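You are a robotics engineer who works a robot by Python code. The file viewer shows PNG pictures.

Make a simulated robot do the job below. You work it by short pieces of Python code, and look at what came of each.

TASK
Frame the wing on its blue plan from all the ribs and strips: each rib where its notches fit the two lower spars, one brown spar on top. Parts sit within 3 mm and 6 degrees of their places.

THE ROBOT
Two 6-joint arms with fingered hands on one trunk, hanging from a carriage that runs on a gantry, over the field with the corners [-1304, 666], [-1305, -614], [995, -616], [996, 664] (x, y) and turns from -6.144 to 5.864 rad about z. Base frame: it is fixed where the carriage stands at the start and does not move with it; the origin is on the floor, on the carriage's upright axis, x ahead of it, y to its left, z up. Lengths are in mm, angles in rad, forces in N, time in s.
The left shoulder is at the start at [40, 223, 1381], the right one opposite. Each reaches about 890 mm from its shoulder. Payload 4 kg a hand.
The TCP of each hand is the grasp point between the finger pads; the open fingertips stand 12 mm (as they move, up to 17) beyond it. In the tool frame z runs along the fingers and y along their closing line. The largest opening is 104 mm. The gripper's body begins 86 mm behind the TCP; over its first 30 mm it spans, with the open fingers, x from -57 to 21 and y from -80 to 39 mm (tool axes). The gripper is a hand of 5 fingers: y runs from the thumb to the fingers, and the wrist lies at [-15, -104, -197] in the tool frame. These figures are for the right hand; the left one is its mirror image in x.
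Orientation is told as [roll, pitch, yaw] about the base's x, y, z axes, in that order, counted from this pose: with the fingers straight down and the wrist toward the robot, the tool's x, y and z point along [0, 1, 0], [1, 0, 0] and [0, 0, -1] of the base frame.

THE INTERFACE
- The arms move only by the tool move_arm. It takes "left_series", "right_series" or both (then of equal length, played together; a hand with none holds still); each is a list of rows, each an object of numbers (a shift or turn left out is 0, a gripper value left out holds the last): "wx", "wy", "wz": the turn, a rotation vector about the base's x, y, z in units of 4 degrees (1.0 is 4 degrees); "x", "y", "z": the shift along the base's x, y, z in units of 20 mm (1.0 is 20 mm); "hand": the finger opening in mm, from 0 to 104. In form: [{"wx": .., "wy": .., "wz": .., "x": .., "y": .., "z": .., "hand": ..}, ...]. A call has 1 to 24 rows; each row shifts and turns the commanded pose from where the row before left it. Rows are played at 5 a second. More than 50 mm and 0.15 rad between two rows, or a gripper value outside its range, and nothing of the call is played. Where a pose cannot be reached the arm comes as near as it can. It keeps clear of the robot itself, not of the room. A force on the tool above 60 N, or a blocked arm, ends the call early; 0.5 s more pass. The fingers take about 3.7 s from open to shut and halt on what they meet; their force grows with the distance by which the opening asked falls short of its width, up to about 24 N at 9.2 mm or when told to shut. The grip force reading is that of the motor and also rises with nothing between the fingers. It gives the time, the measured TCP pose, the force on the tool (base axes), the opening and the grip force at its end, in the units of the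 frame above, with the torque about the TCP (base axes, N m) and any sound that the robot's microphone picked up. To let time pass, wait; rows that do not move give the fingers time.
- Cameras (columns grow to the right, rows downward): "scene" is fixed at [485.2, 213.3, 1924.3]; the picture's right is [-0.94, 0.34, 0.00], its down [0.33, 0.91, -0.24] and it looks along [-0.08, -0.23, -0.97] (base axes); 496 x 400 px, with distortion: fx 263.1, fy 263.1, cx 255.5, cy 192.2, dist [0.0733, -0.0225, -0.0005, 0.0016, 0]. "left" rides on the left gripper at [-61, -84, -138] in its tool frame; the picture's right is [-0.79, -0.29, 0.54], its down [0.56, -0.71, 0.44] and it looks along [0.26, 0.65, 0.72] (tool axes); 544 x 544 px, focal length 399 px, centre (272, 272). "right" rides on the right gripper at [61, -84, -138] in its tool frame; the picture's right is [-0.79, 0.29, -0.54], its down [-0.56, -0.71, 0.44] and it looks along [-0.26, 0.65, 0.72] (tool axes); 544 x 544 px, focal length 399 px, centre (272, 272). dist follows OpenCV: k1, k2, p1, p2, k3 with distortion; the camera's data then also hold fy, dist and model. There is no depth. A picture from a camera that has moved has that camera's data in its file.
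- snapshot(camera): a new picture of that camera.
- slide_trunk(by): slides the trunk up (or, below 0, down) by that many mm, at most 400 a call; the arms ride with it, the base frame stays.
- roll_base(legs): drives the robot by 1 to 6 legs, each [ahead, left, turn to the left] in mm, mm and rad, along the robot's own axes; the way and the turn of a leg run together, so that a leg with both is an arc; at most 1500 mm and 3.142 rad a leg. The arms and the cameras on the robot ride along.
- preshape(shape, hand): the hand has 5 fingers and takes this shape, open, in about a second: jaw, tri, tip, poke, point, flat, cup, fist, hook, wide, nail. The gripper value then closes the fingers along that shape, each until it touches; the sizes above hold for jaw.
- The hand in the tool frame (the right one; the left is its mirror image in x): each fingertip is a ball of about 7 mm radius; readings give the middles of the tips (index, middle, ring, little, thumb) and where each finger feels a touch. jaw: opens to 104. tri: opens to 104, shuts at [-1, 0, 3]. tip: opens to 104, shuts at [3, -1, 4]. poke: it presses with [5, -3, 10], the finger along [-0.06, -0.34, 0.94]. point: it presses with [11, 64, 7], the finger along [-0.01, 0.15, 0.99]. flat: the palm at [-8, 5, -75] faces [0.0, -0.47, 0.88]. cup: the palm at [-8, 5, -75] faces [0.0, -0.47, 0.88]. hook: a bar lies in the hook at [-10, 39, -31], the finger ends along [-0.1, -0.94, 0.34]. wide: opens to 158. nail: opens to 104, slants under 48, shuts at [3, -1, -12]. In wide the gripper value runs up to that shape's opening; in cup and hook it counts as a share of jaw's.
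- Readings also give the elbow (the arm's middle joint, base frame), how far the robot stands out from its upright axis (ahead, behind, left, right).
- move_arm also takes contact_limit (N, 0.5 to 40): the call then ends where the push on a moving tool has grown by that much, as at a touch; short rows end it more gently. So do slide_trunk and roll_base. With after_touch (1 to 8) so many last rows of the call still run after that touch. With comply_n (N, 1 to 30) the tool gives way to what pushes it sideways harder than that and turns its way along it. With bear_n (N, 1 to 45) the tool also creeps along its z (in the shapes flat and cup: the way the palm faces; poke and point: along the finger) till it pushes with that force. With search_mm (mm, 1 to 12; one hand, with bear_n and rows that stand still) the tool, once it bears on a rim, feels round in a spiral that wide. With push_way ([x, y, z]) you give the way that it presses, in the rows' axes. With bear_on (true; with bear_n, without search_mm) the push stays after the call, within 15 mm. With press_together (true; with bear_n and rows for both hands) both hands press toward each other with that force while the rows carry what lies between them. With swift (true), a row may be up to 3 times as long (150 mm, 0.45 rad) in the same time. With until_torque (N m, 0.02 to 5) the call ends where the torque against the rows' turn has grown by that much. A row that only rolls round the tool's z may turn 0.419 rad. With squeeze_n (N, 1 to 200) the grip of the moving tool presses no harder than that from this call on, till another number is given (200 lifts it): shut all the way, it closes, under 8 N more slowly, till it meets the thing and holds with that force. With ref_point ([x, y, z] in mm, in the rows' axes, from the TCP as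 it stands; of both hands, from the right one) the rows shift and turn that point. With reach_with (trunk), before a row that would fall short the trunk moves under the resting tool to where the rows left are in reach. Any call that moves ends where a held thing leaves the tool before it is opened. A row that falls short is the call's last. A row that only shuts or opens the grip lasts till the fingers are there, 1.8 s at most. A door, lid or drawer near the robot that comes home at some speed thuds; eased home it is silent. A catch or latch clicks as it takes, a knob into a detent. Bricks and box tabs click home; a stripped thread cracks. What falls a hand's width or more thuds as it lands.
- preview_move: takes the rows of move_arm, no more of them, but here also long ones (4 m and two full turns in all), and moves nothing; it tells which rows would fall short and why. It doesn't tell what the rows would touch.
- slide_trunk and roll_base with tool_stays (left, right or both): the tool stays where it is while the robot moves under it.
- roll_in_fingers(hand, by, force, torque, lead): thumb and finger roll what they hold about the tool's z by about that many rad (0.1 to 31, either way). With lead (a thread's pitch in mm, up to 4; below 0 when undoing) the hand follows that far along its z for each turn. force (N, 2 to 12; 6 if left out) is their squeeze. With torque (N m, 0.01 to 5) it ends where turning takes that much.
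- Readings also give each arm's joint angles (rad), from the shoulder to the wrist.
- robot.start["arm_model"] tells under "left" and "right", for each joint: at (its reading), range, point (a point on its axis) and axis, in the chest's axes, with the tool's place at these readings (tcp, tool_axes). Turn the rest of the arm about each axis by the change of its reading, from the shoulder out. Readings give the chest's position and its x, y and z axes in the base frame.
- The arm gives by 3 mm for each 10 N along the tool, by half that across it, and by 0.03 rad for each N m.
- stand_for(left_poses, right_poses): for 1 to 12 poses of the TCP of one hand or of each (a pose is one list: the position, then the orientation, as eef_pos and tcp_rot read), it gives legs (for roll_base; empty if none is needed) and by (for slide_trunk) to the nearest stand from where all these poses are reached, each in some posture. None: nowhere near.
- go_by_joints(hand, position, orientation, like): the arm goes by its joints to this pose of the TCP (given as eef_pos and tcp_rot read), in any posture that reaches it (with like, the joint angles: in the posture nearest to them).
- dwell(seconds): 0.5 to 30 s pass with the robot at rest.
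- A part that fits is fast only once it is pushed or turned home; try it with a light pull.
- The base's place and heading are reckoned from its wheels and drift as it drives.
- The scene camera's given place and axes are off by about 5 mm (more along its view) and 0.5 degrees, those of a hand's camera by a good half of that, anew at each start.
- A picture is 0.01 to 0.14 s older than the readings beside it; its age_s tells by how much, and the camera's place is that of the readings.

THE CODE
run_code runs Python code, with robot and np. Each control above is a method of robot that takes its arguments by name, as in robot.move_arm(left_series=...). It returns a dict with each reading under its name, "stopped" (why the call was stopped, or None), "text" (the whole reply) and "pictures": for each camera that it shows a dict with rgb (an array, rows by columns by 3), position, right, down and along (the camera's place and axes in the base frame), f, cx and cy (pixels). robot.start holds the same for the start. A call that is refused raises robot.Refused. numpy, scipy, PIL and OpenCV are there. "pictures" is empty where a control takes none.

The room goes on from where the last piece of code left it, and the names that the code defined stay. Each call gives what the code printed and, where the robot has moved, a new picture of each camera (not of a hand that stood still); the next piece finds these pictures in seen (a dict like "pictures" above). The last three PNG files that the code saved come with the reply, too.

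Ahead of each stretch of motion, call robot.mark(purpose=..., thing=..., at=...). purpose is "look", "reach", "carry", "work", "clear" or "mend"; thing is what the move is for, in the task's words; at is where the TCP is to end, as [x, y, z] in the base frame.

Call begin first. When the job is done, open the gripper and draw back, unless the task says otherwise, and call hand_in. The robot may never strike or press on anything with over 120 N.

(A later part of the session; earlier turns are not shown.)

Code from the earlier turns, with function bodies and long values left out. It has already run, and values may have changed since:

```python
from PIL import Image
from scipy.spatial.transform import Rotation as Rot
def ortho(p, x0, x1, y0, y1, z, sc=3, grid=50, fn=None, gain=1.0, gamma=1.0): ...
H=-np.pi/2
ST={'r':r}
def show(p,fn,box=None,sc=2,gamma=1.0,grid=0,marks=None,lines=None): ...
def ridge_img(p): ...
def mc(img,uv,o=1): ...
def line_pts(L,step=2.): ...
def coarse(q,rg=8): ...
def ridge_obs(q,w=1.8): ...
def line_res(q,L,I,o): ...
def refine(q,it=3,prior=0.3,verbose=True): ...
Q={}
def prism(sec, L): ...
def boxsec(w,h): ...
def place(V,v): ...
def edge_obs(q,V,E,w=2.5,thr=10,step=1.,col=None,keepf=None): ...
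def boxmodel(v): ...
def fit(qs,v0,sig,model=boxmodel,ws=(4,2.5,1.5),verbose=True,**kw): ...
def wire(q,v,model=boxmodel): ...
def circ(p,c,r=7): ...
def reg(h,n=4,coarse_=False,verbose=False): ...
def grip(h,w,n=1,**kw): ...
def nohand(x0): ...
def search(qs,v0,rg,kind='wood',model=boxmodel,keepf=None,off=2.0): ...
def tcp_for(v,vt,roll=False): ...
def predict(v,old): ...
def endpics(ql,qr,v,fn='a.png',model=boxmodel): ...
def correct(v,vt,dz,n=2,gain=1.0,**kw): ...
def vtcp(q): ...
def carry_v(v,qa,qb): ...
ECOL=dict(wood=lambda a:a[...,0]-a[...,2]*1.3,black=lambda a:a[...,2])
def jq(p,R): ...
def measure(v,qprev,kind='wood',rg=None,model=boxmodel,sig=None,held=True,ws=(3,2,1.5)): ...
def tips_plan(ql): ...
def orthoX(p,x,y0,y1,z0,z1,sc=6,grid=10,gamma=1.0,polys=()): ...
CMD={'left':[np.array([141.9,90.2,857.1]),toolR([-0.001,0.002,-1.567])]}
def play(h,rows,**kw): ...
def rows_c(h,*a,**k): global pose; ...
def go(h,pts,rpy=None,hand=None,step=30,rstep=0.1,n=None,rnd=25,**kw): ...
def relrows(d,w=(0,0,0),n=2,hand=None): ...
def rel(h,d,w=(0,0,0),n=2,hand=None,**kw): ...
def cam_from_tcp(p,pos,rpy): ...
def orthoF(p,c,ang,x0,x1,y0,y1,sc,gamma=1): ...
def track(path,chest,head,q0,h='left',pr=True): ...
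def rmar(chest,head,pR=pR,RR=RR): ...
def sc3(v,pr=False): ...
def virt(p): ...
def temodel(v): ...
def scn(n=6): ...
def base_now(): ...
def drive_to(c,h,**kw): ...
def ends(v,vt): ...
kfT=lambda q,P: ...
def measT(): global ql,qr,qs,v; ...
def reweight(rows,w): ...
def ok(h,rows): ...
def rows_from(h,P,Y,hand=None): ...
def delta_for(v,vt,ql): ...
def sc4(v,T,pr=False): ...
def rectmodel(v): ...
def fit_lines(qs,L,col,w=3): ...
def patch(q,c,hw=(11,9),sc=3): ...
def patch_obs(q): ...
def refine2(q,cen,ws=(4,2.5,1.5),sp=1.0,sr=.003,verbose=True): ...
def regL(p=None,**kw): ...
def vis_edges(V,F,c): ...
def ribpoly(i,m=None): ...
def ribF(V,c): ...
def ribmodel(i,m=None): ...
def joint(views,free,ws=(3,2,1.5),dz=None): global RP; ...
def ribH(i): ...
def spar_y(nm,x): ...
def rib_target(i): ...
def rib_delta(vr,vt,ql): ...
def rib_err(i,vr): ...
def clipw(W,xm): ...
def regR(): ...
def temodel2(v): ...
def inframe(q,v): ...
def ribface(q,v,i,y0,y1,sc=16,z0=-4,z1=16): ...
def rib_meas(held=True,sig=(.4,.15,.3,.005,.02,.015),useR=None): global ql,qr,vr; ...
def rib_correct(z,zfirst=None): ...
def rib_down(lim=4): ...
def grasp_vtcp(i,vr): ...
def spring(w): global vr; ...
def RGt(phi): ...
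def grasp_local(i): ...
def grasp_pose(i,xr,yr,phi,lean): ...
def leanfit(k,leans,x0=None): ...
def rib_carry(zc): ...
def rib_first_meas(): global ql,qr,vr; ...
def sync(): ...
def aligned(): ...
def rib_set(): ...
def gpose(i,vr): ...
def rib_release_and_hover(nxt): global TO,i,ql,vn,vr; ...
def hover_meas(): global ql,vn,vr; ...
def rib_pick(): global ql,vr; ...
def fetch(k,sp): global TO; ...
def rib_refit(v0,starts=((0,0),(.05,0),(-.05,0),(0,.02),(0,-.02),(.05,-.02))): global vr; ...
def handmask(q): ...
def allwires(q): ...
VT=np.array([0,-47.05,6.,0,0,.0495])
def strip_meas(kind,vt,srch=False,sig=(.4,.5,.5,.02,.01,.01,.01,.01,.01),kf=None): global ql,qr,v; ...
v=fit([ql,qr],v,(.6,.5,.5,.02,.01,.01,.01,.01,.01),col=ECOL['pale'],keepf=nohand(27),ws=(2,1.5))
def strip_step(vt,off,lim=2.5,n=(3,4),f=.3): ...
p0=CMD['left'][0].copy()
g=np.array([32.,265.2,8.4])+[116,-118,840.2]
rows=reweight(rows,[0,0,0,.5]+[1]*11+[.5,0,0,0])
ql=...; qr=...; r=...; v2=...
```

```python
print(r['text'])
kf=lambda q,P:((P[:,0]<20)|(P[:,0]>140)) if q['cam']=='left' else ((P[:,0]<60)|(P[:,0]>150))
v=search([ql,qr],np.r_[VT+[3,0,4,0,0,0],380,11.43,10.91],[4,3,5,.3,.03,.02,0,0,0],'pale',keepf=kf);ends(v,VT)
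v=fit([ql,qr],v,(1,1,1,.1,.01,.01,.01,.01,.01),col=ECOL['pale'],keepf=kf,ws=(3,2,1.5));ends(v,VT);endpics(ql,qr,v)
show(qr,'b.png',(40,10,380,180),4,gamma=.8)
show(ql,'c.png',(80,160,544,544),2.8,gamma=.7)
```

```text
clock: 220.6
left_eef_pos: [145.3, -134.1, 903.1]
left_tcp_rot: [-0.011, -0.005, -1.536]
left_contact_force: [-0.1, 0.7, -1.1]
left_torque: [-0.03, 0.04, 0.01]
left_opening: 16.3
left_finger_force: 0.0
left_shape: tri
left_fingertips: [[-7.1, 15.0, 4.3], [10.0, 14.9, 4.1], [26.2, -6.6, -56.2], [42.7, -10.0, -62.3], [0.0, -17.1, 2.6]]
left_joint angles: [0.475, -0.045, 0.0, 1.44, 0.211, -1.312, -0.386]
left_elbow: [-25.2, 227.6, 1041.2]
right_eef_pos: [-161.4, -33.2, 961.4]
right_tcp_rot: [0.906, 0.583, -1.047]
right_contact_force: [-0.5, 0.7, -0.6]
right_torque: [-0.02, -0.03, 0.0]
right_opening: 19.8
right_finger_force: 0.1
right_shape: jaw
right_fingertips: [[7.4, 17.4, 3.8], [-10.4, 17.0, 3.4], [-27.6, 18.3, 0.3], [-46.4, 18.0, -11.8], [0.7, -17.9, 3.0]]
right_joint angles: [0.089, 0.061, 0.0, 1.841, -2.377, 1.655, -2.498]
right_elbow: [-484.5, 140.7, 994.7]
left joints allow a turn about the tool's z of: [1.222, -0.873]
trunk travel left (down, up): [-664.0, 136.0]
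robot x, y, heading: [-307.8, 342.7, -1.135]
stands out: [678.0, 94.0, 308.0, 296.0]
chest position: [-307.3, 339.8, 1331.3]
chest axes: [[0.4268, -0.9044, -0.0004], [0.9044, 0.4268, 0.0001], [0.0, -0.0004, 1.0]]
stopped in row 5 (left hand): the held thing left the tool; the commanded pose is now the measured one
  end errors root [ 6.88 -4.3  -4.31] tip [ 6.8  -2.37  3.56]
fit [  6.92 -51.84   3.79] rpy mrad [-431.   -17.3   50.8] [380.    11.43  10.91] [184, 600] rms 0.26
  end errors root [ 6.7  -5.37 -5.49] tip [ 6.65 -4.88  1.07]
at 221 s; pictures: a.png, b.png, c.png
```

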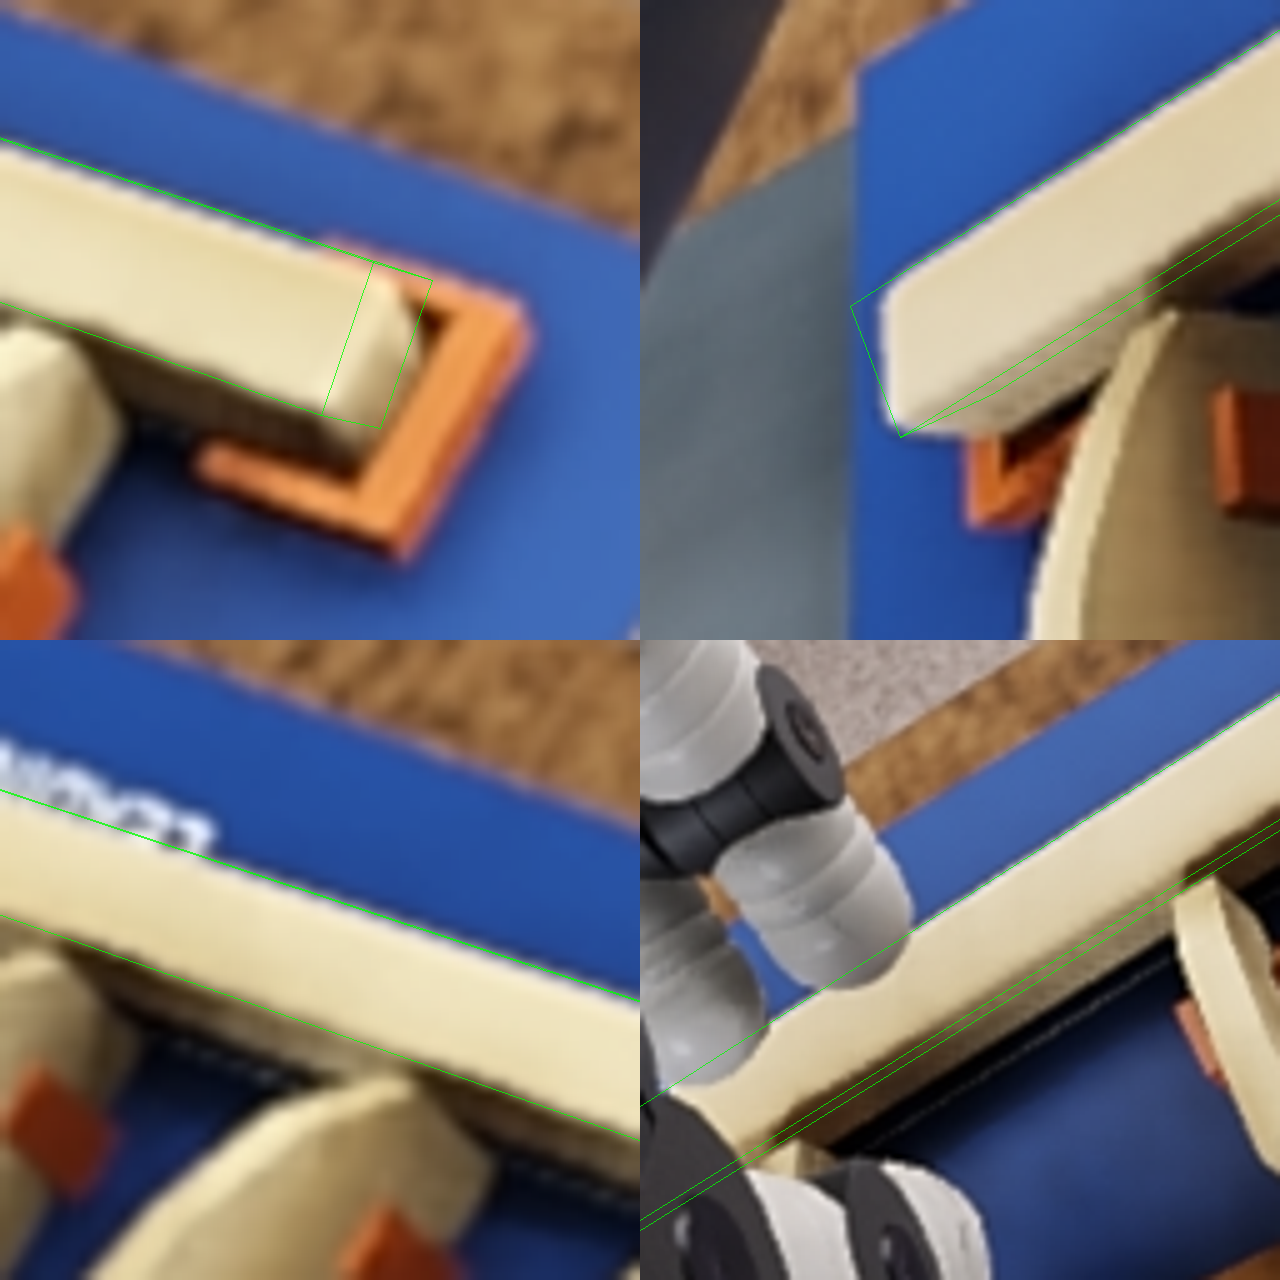

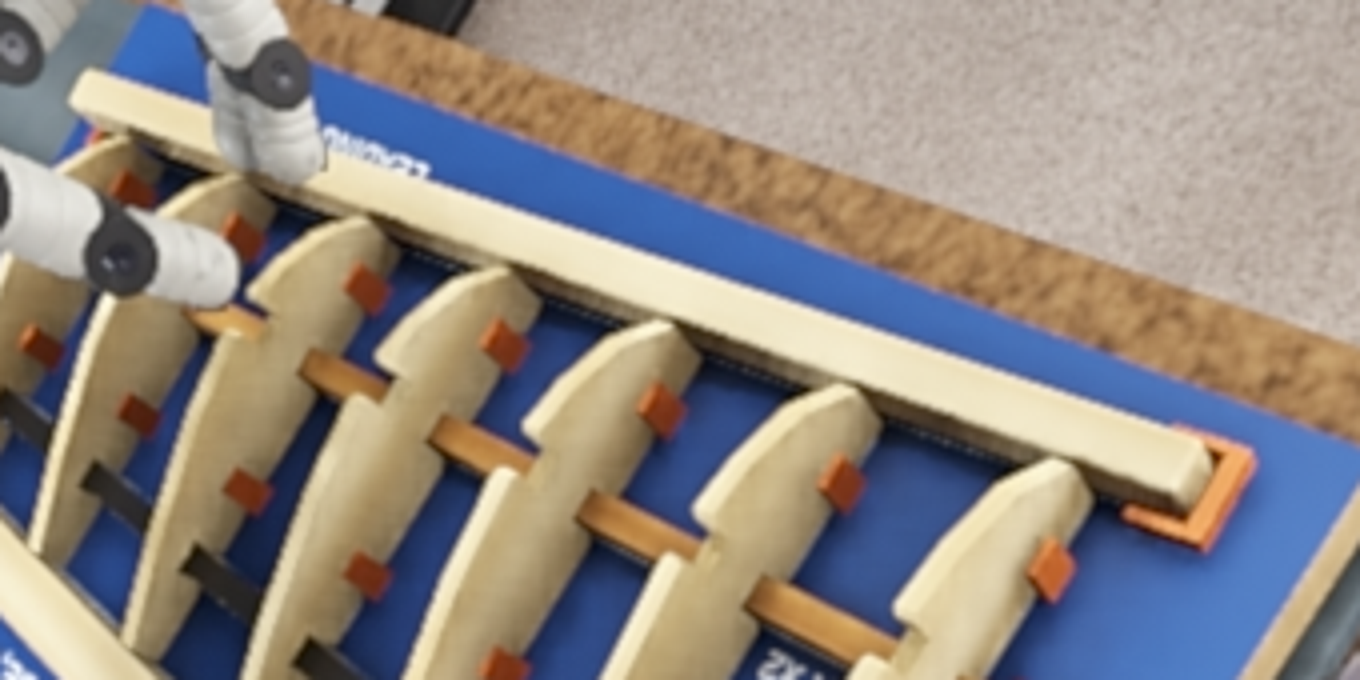

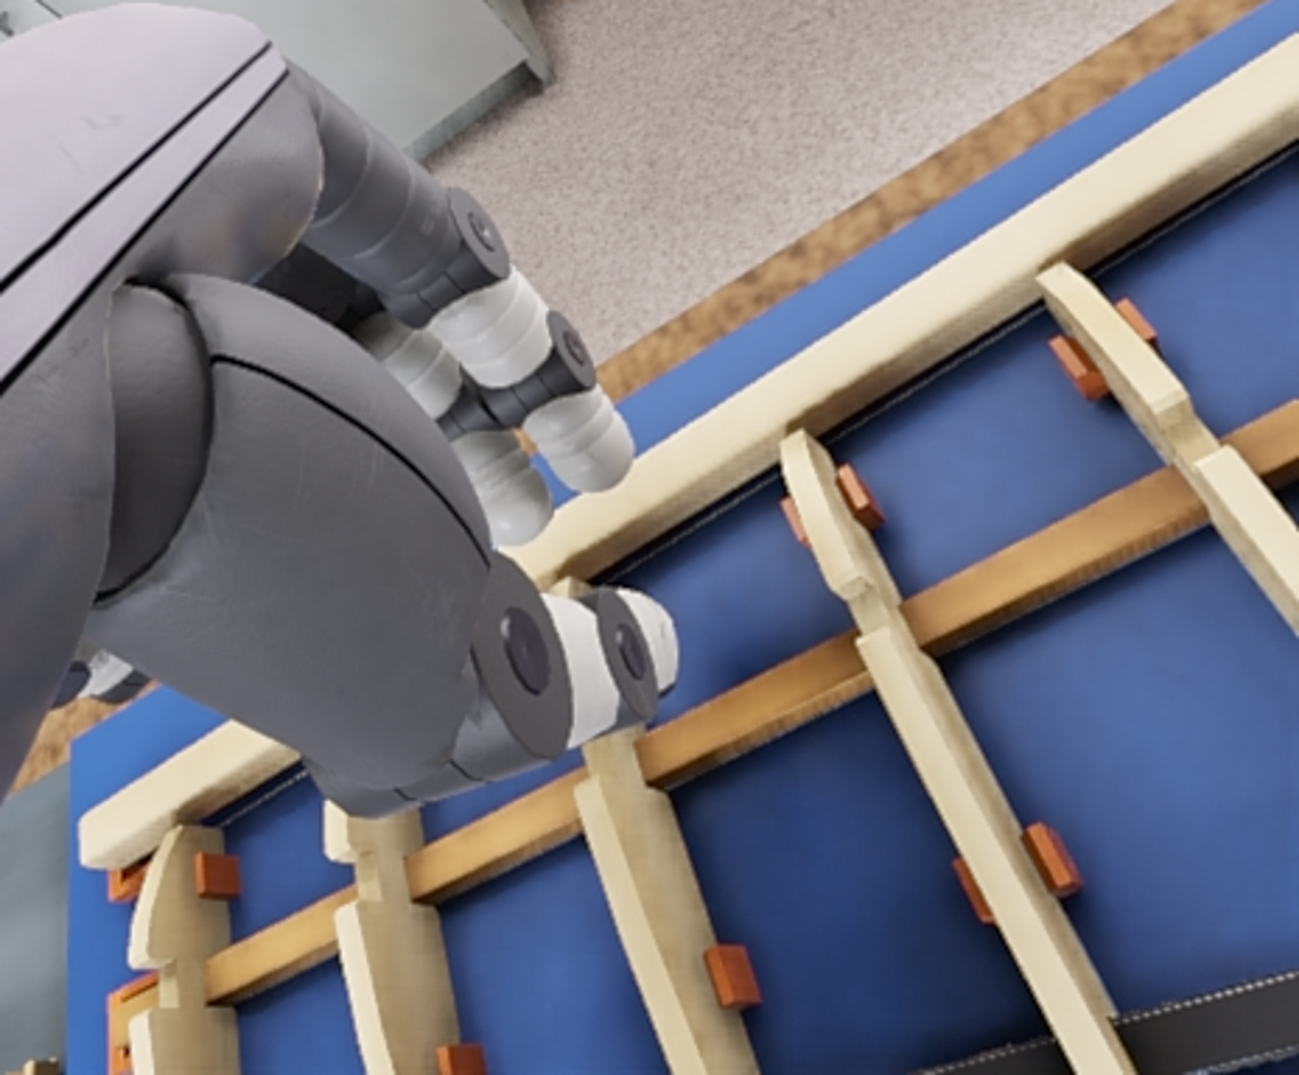

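```python
best=None
for x0,zr in ((3,0),(3,2.5),(5,0),(2,4.5)):
    v0=np.r_[VT+[x0,-.8,(zr+5)/2-.7,0,-(5-zr)/380,0],380,11.43,10.91]
    vv=fit([ql,qr],v0,(2,1,1,.02,.01,.01,.01,.01,.01),col=ECOL['pale'],keepf=kf,ws=(3,2,1.5));ends(vv,VT)
    n=sum(len(o[0]) for o in ST['O'])
    if best is None or n>best[0]: best=(n,vv)
v=best[1];endpics(ql,qr,v)
ims=[np.array(ortho(q,-200,-172,-72,-42,5,sc=18,grid=2,gamma=.7)) for q in (Q[124],qr)]
ims2=[np.array(ortho(q,182,210,-55,-25,5,sc=18,grid=2,gamma=.7)) for q in (Q[123],ql)]
Image.fromarray(np.vstack([np.hstack(ims),np.hstack(ims2)])).save('b.png')
```

```text
fit [  2.45 -48.24   7.12] rpy mrad [ 14.4 -12.   48.2] [380.    11.43  10.91] [306, 534] rms 0.22
  end errors root [ 2.4  -1.06 -1.15] tip [ 2.37 -1.56  3.39]
fit [  2.35 -48.18   7.24] rpy mrad [ 13.3 -11.8  48.1] [380.    11.43  10.91] [306, 535] rms 0.22
  end errors root [ 2.3  -0.98 -1.  ] tip [ 2.27 -1.51  3.47]
fit [  2.58 -48.27   7.06] rpy mrad [ 14.8 -11.8  48.1] [380.    11.43  10.91] [307, 534] rms 0.22
  end errors root [ 2.53 -1.07 -1.18] tip [ 2.5  -1.62  3.3 ]
fit [  2.23 -48.11   7.37] rpy mrad [ 13.1 -11.6  48.1] [380.    11.43  10.91] [305, 536] rms 0.22
  end errors root [ 2.19 -0.9  -0.83] tip [ 2.17 -1.45  3.57]
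at 221 s; pictures: a.png, b.png
```

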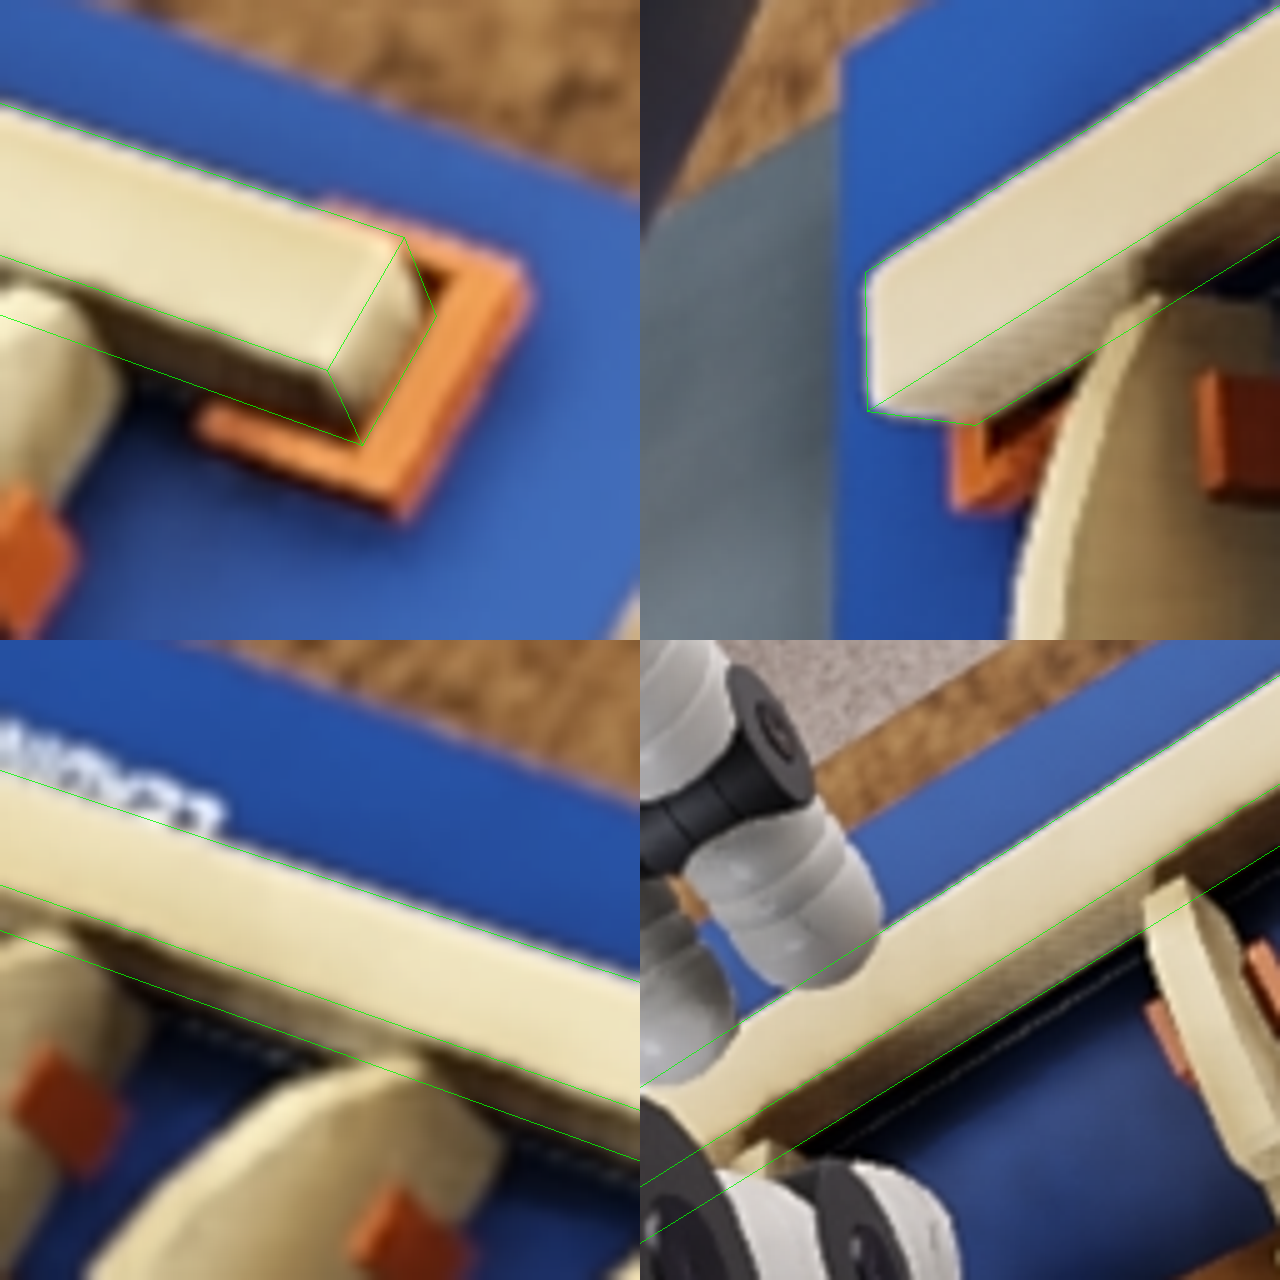

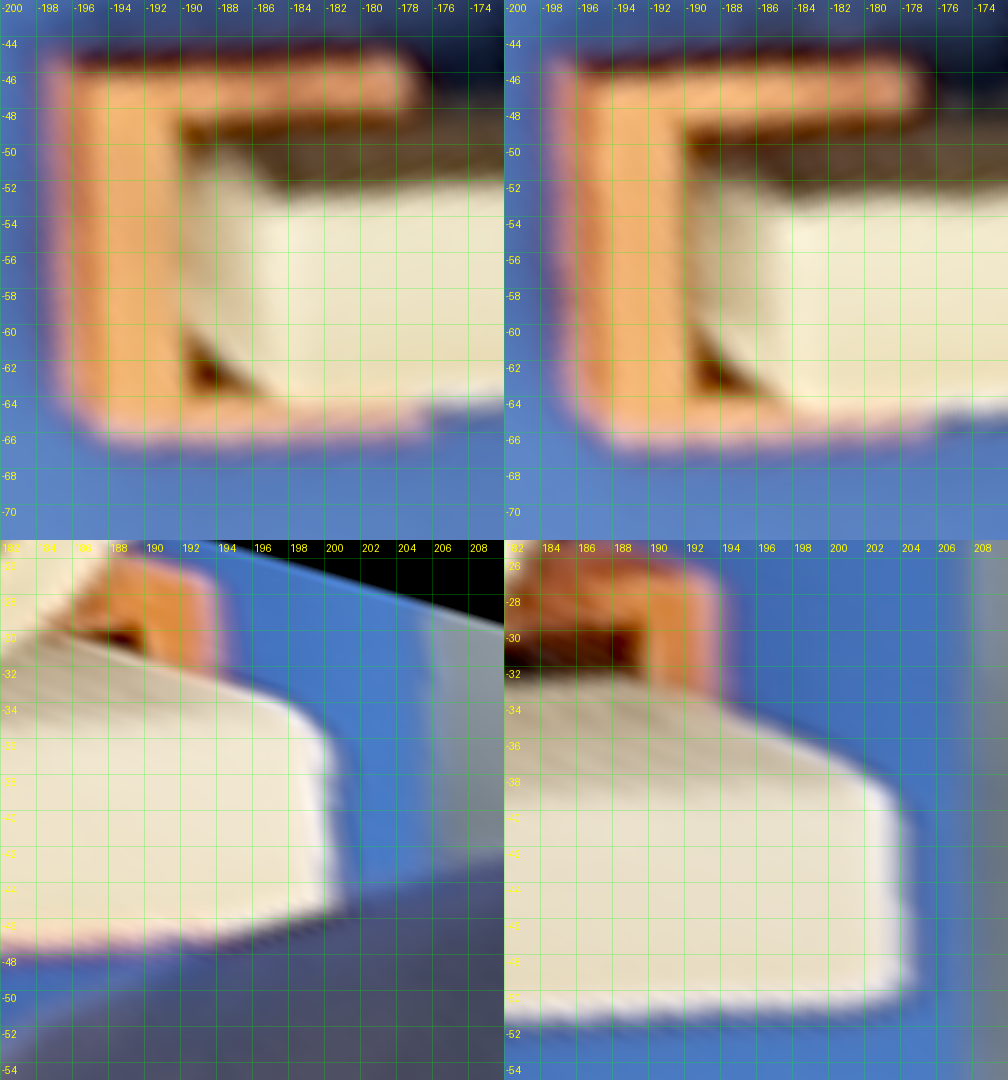

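```python
a,R=vtcp(ql);tg=np.array([29.,-47.6,18.1]);d=tg-a;p0,Ra=CMD['left'];p0=p0.copy()
robot.mark(purpose='mend',thing='leading edge strip',at=[float(x) for x in p0+d])
rows=rows_c('left',[p0+[d[0],d[1],-8],p0+d+[0,0,14]],Rot.from_euler('z',.014).as_matrix()@Ra,hand=17,step=20,rnd=14,n=7)
r=play('left',rows)
ql=regL();d=tg-vtcp(ql)[0];print(d)
r=play('left',relrows(d*[1,1,.3],n=1)+relrows(d*[0,0,.7],n=3),contact_limit=3)
ql=regL();qr=regR();v=fit([ql,qr],v,(1,1,1,.02,.01,.01,.01,.01,.01),col=ECOL['pale'],keepf=nohand(29),ws=(3,2,1.5));ends(v,VT)
if not r['stopped'] and abs(vtcp(ql)[0][2]-18.1)<1.1:
    r=grip('left',0,2,squeeze_n=10);strip_meas('pale',VT)
```

```text
left pos [145.4, -166.2, 873.1] rot [-0.012, -0.005, -1.527] F [-0.2, -0.2, 0.4] T [-0.02, 0.0, 0.0] open 16.3 gf 0.1
    None ["left joints allow a turn about the tool's z of: [0.873, -1.745]"]
  reg2 127 n [0, 78, 135, 0, 0, 0, 0, 74, 145, 58, 57, 33] 0 med [0, 0.43, 0.16, 0, 0, 0, 0, 0.39, 0.2, 0.2, 0.26, 0.94] du [-0.07  0.12  0.32] [-1.1 -0.4  1.4] sd [0.09 0.11 0.22]
  vtcp [ 29.33 -48.38  32.92] [   -8.1    -3.1 -1525.6] TO [ 116.1 -117.8  840.2] cmd- [ 115.5 -117.5  839.2]
[ -0.334   0.776 -14.82 ]
left pos [144.1, -165.7, 857.2] rot [-0.013, -0.005, -1.52] F [0.2, -0.1, -0.2] T [0.03, -0.04, 0.0] open 16.3 gf 0.1
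    None ["left joints allow a turn about the tool's z of: [0.873, -1.745]"]
  reg2 128 n [0, 61, 140, 0, 0, 0, 0, 77, 144, 45, 70, 28] 0 med [0, 0.44, 0.17, 0, 0, 0, 0, 0.47, 0.21, 0.19, 0.16, 0.82] du [0.93 0.75 0.83] [-0.9 -0.6  2.6] sd [0.08 0.09 0.19]
  vtcp [ 29.03 -47.25  17.53] [   -8.9    -2.9 -1517.4] TO [ 115.1 -118.5  839.7] cmd- [ 115.5 -117.8  839.8]
  reg2 129 n [0, 418, 236, 138, 263, 350, 325, 305, 268, 233, 213, 209] 4 med [0, 0.15, 0.4, 0.5, 0.19, 0.3, 0.27, 0.27, 0.36, 0.33, 0.33, 0.29] du [ 0.27 -0.67  0.22] [-0.3 -0.1 -0.4] sd [0.17 0.09 0.17]
fit [  2.5  -47.72   7.99] rpy mrad [-4.4 -8.2 46.3] [380.    11.43  10.91] [275, 353] rms 0.22
  end errors root [ 2.47 -0.18  0.42] tip [ 2.46 -1.41  3.55]
left pos [143.8, -165.6, 857.2] rot [-0.013, -0.005, -1.521] F [1.0, -0.1, -0.1] T [-0.01, -0.03, -0.02] open 7.8 gf 9.9
    None ['left_mean force: [-0.11, -0.1, 0.15]', 'left_touch: [[-5.6, 4.9, 3.4], [9.7, 5.4, 4.5], -, -, [0.3, -7.1, 3.5]]', 'right_mean force: [-0.03, 0.21, 0.01]', "left joints allow a turn about the tool's z of: [0.873, -1.745]"]
  tips [[-6.0, 11.5, 3.7], [10.3, 11.2, 3.6], [0.2, -10.7, 3.1]]
  reg2 130 n [0, 60, 139, 0, 0, 0, 0, 81, 138, 41, 69, 32] 0 med [0, 0.42, 0.16, 0, 0, 0, 0, 0.47, 0.21, 0.15, 0.24, 0.81] du [0.87 0.69 0.82] [-0.9 -0.5  2.8] sd [0.08 0.09 0.19]
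  vtcp [ 28.67 -47.21  17.52] [   -9.     -2.9 -1518.2] TO [ 115.1 -118.4  839.7] cmd- [ 115.9 -117.9  839.8]
  reg2 131 n [0, 428, 240, 141, 254, 351, 328, 308, 268, 231, 220, 212] 4 med [0, 0.19, 0.44, 0.51, 0.18, 0.3, 0.27, 0.26, 0.36, 0.32, 0.28, 0.29] du [-0.01 -0.11  0.  ] [-0. -0.  0.] sd [0.17 0.09 0.17]
pred
  end errors root [2.12 0.05 0.43] tip [ 2.1  -1.49  3.52]
fit [  2.22 -47.89   8.28] rpy mrad [ 3.7 -8.9 46.9] [380.    11.43  10.91] [281, 363] rms 0.22
  end errors root [ 2.19 -0.46  0.58] tip [ 2.17 -1.44  3.97]
at 225 s; pictures: scene, left, a.png
```

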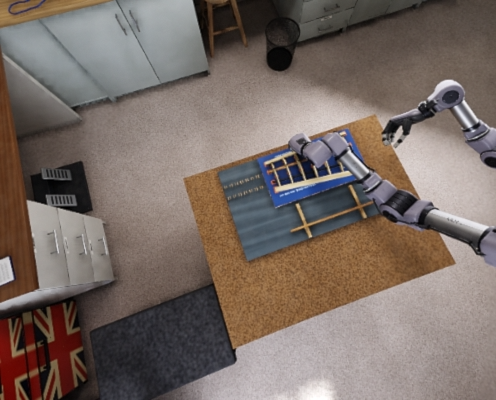

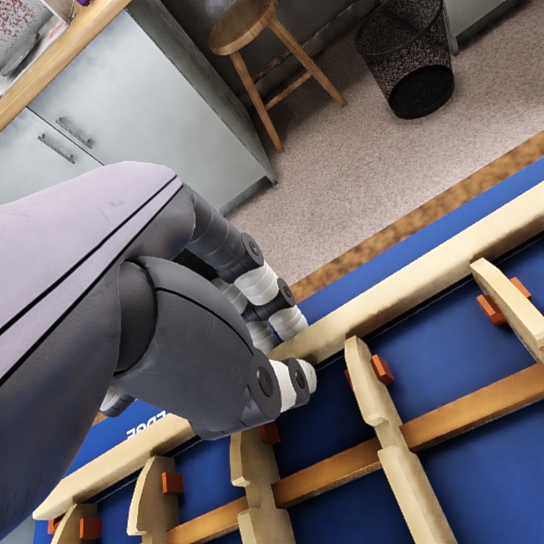

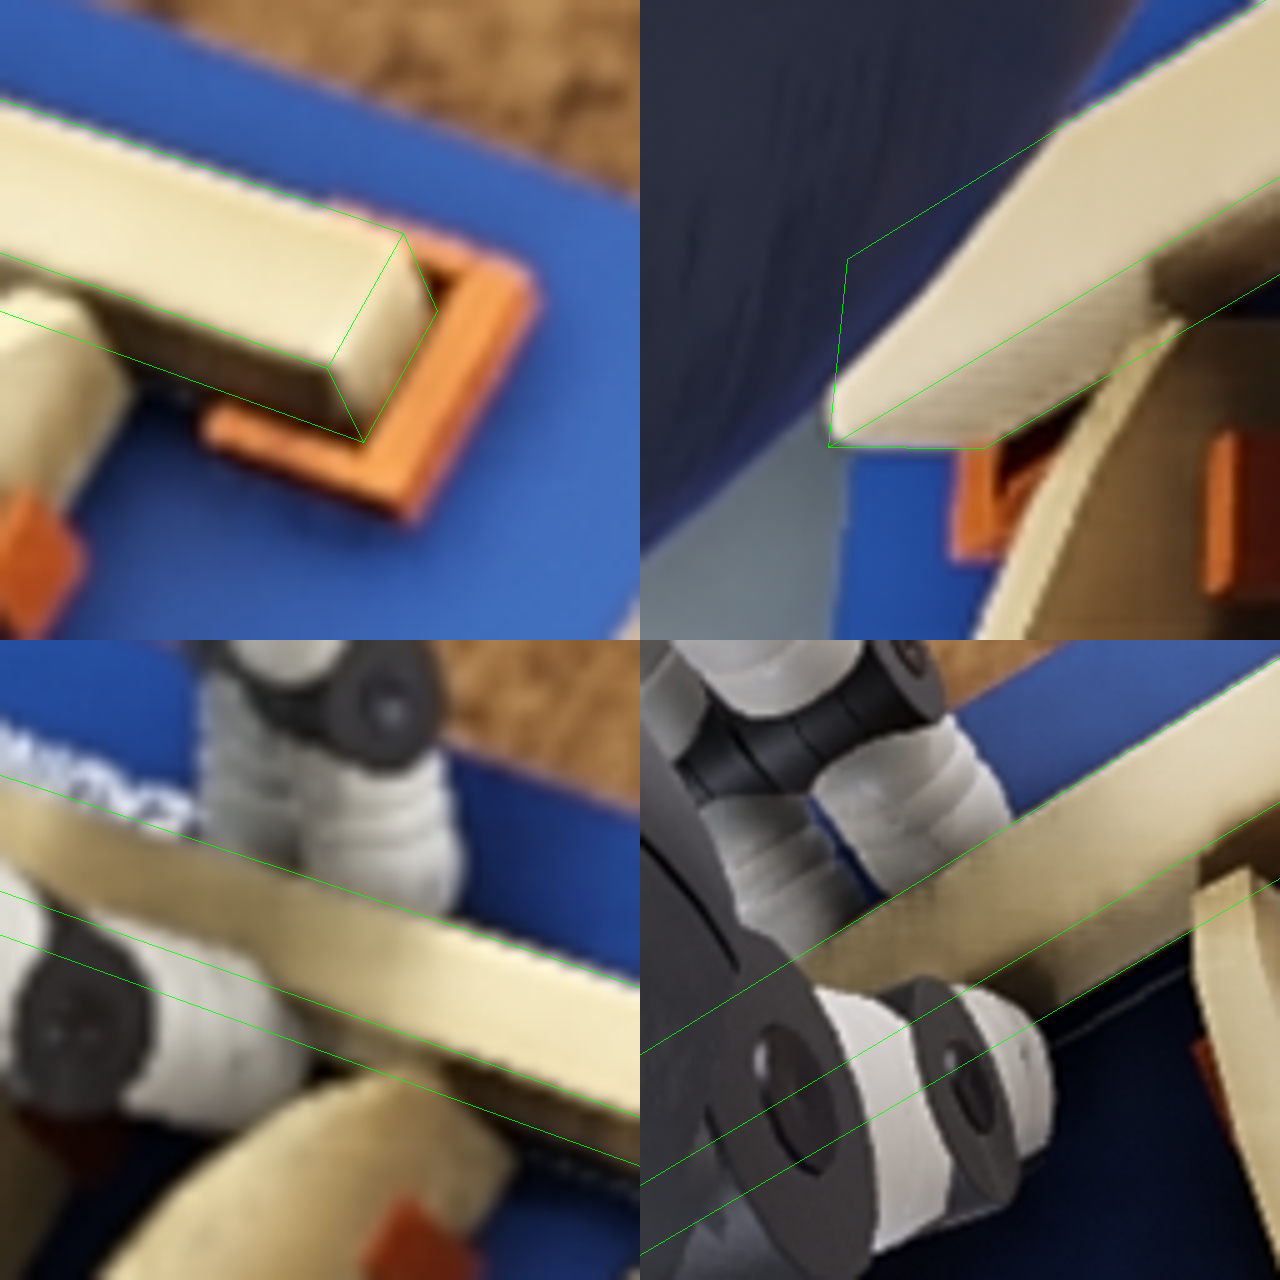

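```python
r=play('left',relrows([-1.5,.3,0],(0,0,.002),n=3)+relrows([0,0,-1.2],(0,.008,0),n=2)+relrows([0,0,0],n=2),contact_limit=4)
strip_meas('pale',VT,True)
```

```text
left pos [143.0, -165.1, 858.4] rot [-0.013, -0.005, -1.521] F [-0.3, 0.4, -0.5] T [-0.04, 0.05, -0.06] open 7.8 gf 10.3
    None ['left_mean force: [0.17, 0.12, -0.04]', 'left_touch: [[-6.1, 6.1, 2.9], [9.7, 5.8, 4.2], -, -, [-0.1, -5.2, 3.4]]', 'right_mean force: [-0.02, 0.42, 0.06]', "left joints allow a turn about the tool's z of: [0.873, -1.745]"]
  reg2 132 n [0, 60, 140, 0, 0, 0, 0, 85, 136, 47, 70, 32] 0 med [0, 0.29, 0.16, 0, 0, 0, 0, 0.48, 0.23, 0.17, 0.28, 0.77] du [ 0.18  0.32 -1.23] [-1.6 -0.4  2.8] sd [0.08 0.08 0.19]
  vtcp [ 27.18 -47.08  16.67] [   -9.2    -3.7 -1518.3] TO [ 115.8 -118.   841.7] cmd- [ 115.8 -117.7  839.4]
  reg2 133 n [0, 422, 234, 134, 253, 351, 329, 307, 263, 225, 213, 212] 4 med [0, 0.2, 0.45, 0.5, 0.18, 0.3, 0.27, 0.26, 0.34, 0.32, 0.26, 0.29] du [-0.01  0.   -0.01] [0.1 0.  0.1] sd [0.17 0.09 0.17]
pred
  end errors root [ 0.7  -0.25 -0.23] tip [ 0.68 -1.25  3.09]
search
  end errors root [0.71 0.55 2.57] tip [ 0.7 -1.5  0.9]
fit [  0.98 -47.73   7.65] rpy mrad [ 3.5  0.3 46.7] [380.    11.43  10.91] [276, 357] rms 0.19
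  end errors root [ 0.95 -0.2   1.72] tip [ 0.95 -1.26  1.59]
at 227 s; pictures: scene, a.png
```

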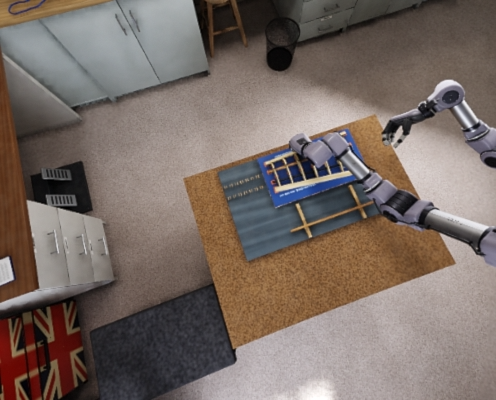

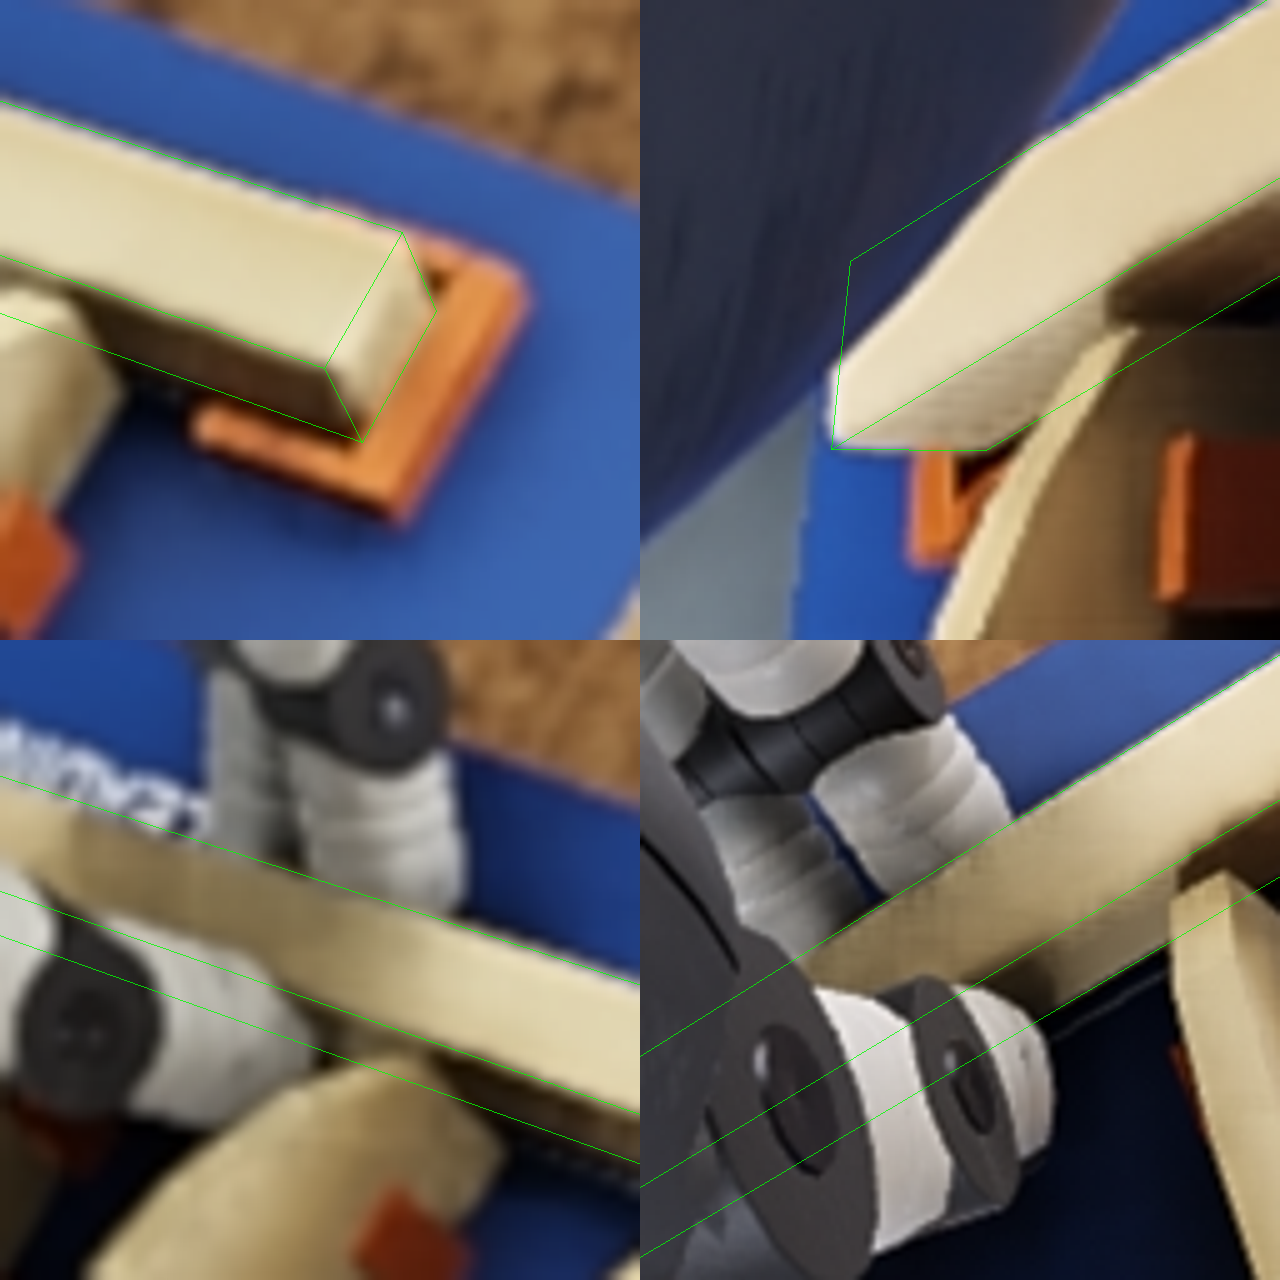

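```python
p0=CMD['left'][0].copy()
robot.mark(purpose='clear',thing='leading edge strip',at=[float(x) for x in p0+[0,0,45]])
r=play('left',[dict(hand=20.)]);print(r['left_fingertips'])
v=np.r_[VT+[1.5,-.4,-1.1,0,0,0],380,11.43,10.91]
strip_meas('pale',VT)
```

```text
left pos [143.1, -165.2, 858.5] rot [-0.013, -0.005, -1.52] F [-0.4, 0.5, 0.6] T [0.01, -0.01, 0.02] open 19.8 gf 0.0
    None ['left_mean force: [-0.03, 0.17, -0.07]', 'right_mean force: [-0.27, 0.28, 0.03]', "left joints allow a turn about the tool's z of: [0.873, -1.745]"]
[[-7.1, 17.3, 4.5], [9.0, 18.6, 4.6], [25.9, -6.6, -55.4], [42.1, -8.8, -63.6], [0.4, -17.8, 2.8]]
  reg2 134 n [0, 60, 140, 0, 0, 0, 0, 87, 131, 44, 72, 34] 0 med [0, 0.3, 0.15, 0, 0, 0, 0, 0.5, 0.26, 0.17, 0.3, 0.91] du [ 0.14  0.37 -1.24] [-1.6 -0.4  2.5] sd [0.08 0.08 0.19]
  vtcp [ 27.24 -47.13  16.76] [   -9.2    -3.7 -1517.6] TO [ 115.9 -118.1  841.7] cmd- [ 115.8 -117.6  839.3]
  reg2 135 n [0, 423, 238, 139, 252, 350, 324, 304, 262, 226, 216, 209] 4 med [0, 0.2, 0.46, 0.48, 0.18, 0.3, 0.27, 0.26, 0.34, 0.31, 0.31, 0.29] du [ 0.01 -0.02  0.01] [0.1 0.  0. ] sd [0.17 0.09 0.17]
pred
  end errors root [ 1.54 -0.68 -1.02] tip [ 1.54 -0.41 -1.01]
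fit [  1.76 -47.74   5.31] rpy mrad [-18.5   4.8  47.5] [380.    11.43  10.91] [248, 294] rms 0.24
  end errors root [ 1.73 -0.39  0.22] tip [ 1.72 -1.16 -1.6 ]
at 228 s; pictures: scene, left, a.png
```

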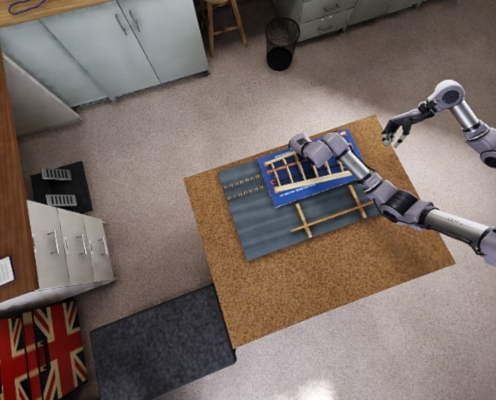

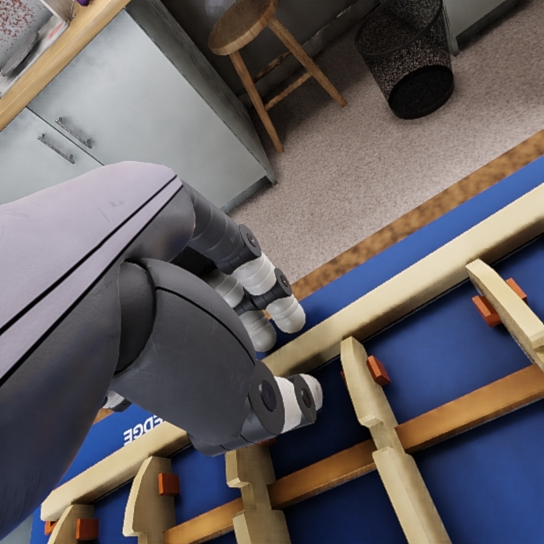

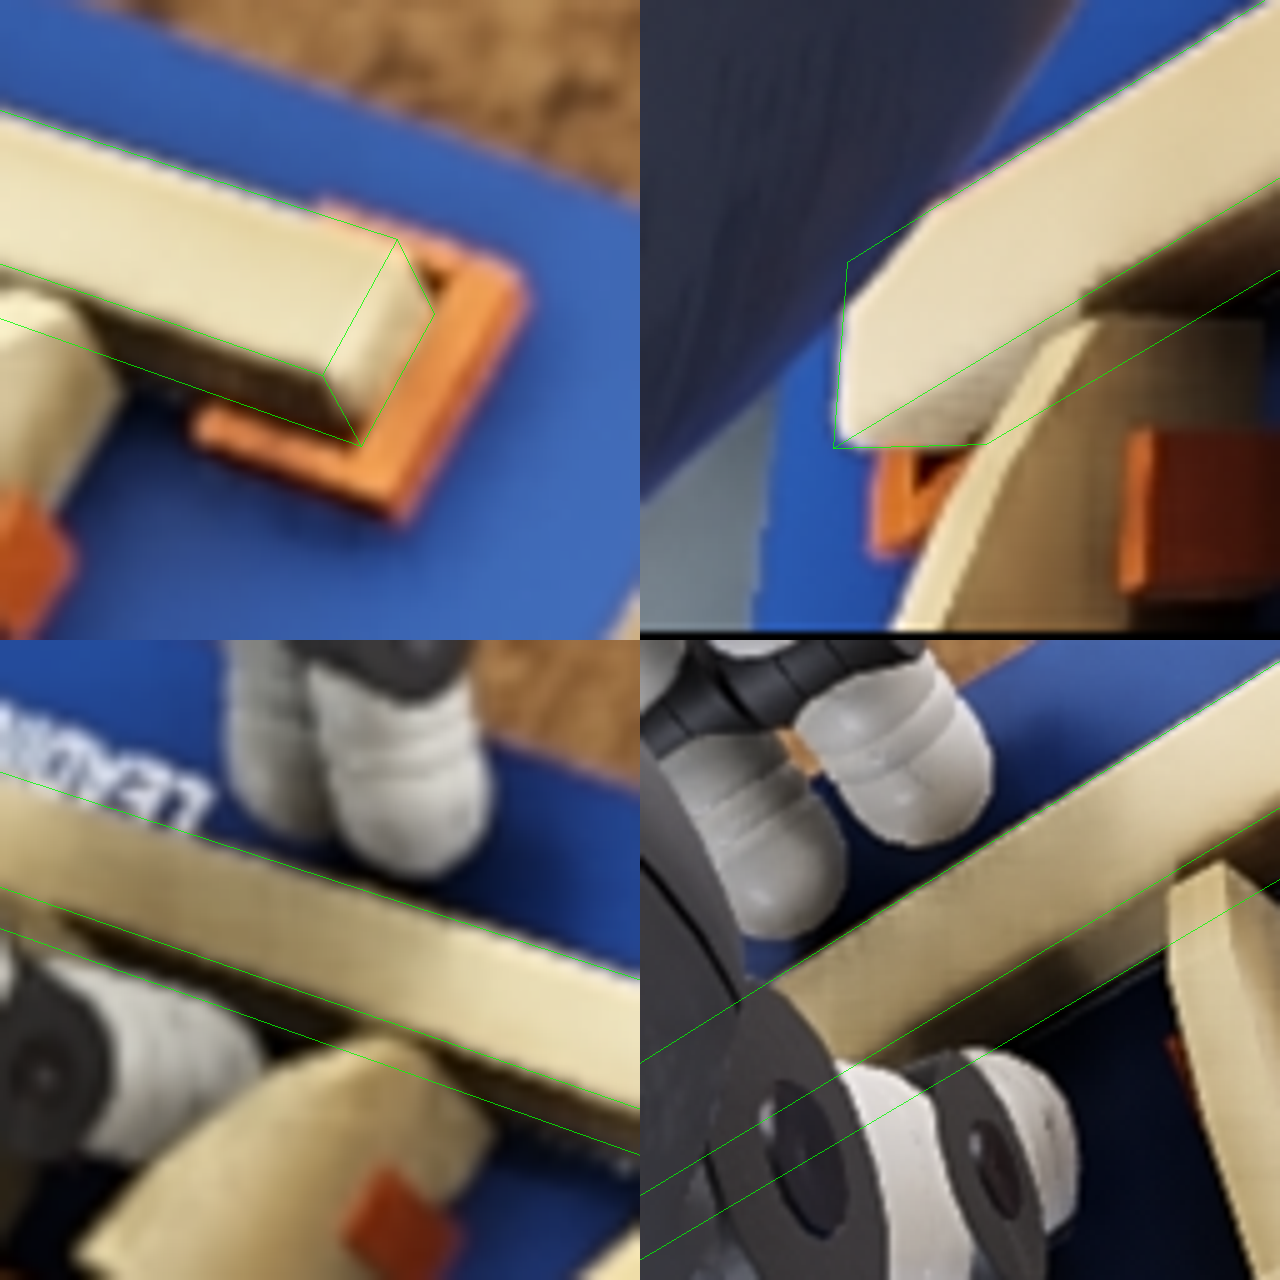

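```python
vLE=v.copy();p0=CMD['left'][0].copy();qprev=qr
g=np.array([31.5,265.2,8.4])+[116,-118,840.2]
rows=rows_c('left',[[p0[0],p0[1],904],[g[0],g[1],904],g+[0,0,15]],[0,0,H-.025],hand=20,step=28,rnd=20,n=20)
rows=reweight(rows,[0,0,0,.5]+[1]*12+[.5,0,0,0])
for w in rows[:8]: w['hand']=20.
for w in rows[8:]: w['hand']=14.
if ok('left',rows):
    robot.mark(purpose='reach',thing='top brown spar',at=[float(x) for x in g])
    r=play('left',rows);print(r['left_fingertips'])
    ql=regL(sp=.7,sr=.002);qr=regR()
    v2=fit([ql,qr],v2,[1,1,.5,.001,.001,.01,.01,.01,.01],col=ECOL['wood'],keepf=lambda q,P:(P[:,0]<10)|(P[:,0]>130) if q['cam']=='left' else P[:,0]<0)
    show(qr,'a.png',(0,0,400,500),2.6,lines=wire(qr,v2)+wire(qr,np.r_[VT,380,11.6,11.6]))
```

```text
every row is in reach
left pos [146.8, 148.4, 865.2] rot [0.002, -0.003, -1.597] F [0.2, -0.3, 0.5] T [0.03, 0.01, 0.03] open 14.4 gf 0.0
    None ["left joints allow a turn about the tool's z of: [1.396, -2.443]"]
[[-6.0, 14.1, 3.9], [10.3, 13.6, 4.4], [26.6, -6.7, -54.6], [41.5, -10.1, -62.0], [-0.5, -14.3, 2.9]]
  reg2 136 n [0, 144, 209, 172, 216, 0, 86, 262, 244, 175, 33, 0] 0 med [0, 0.38, 0.19, 0.2, 0.2, 0, 0.15, 0.21, 0.23, 0.25, 0.48, 0] du [-0.08 -0.92 -0.23] [0.2 0.5 0.3] sd [0.3  0.31 0.35]
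  vtcp [ 30.72 265.18  24.47] [    5.      0.2 -1596.6] TO [ 116.1 -116.8  840.7] cmd- [ 116.8 -118.   839.1]
  reg2 137 n [0, 476, 251, 176, 284, 352, 327, 307, 288, 253, 247, 220] 5 med [0, 0.17, 0.38, 0.44, 0.16, 0.29, 0.27, 0.26, 0.34, 0.33, 0.28, 0.29] du [-0.05 -0.03 -0.01] [-0.1  0.2 -0.2] sd [0.17 0.09 0.17]
fit [  3.96 266.34   1.24] rpy mrad [0.2 0.7 1.3] [380.     7.75   7.75] [329, 374] rms 0.18
at 233 s; pictures: scene, left, a.png
```

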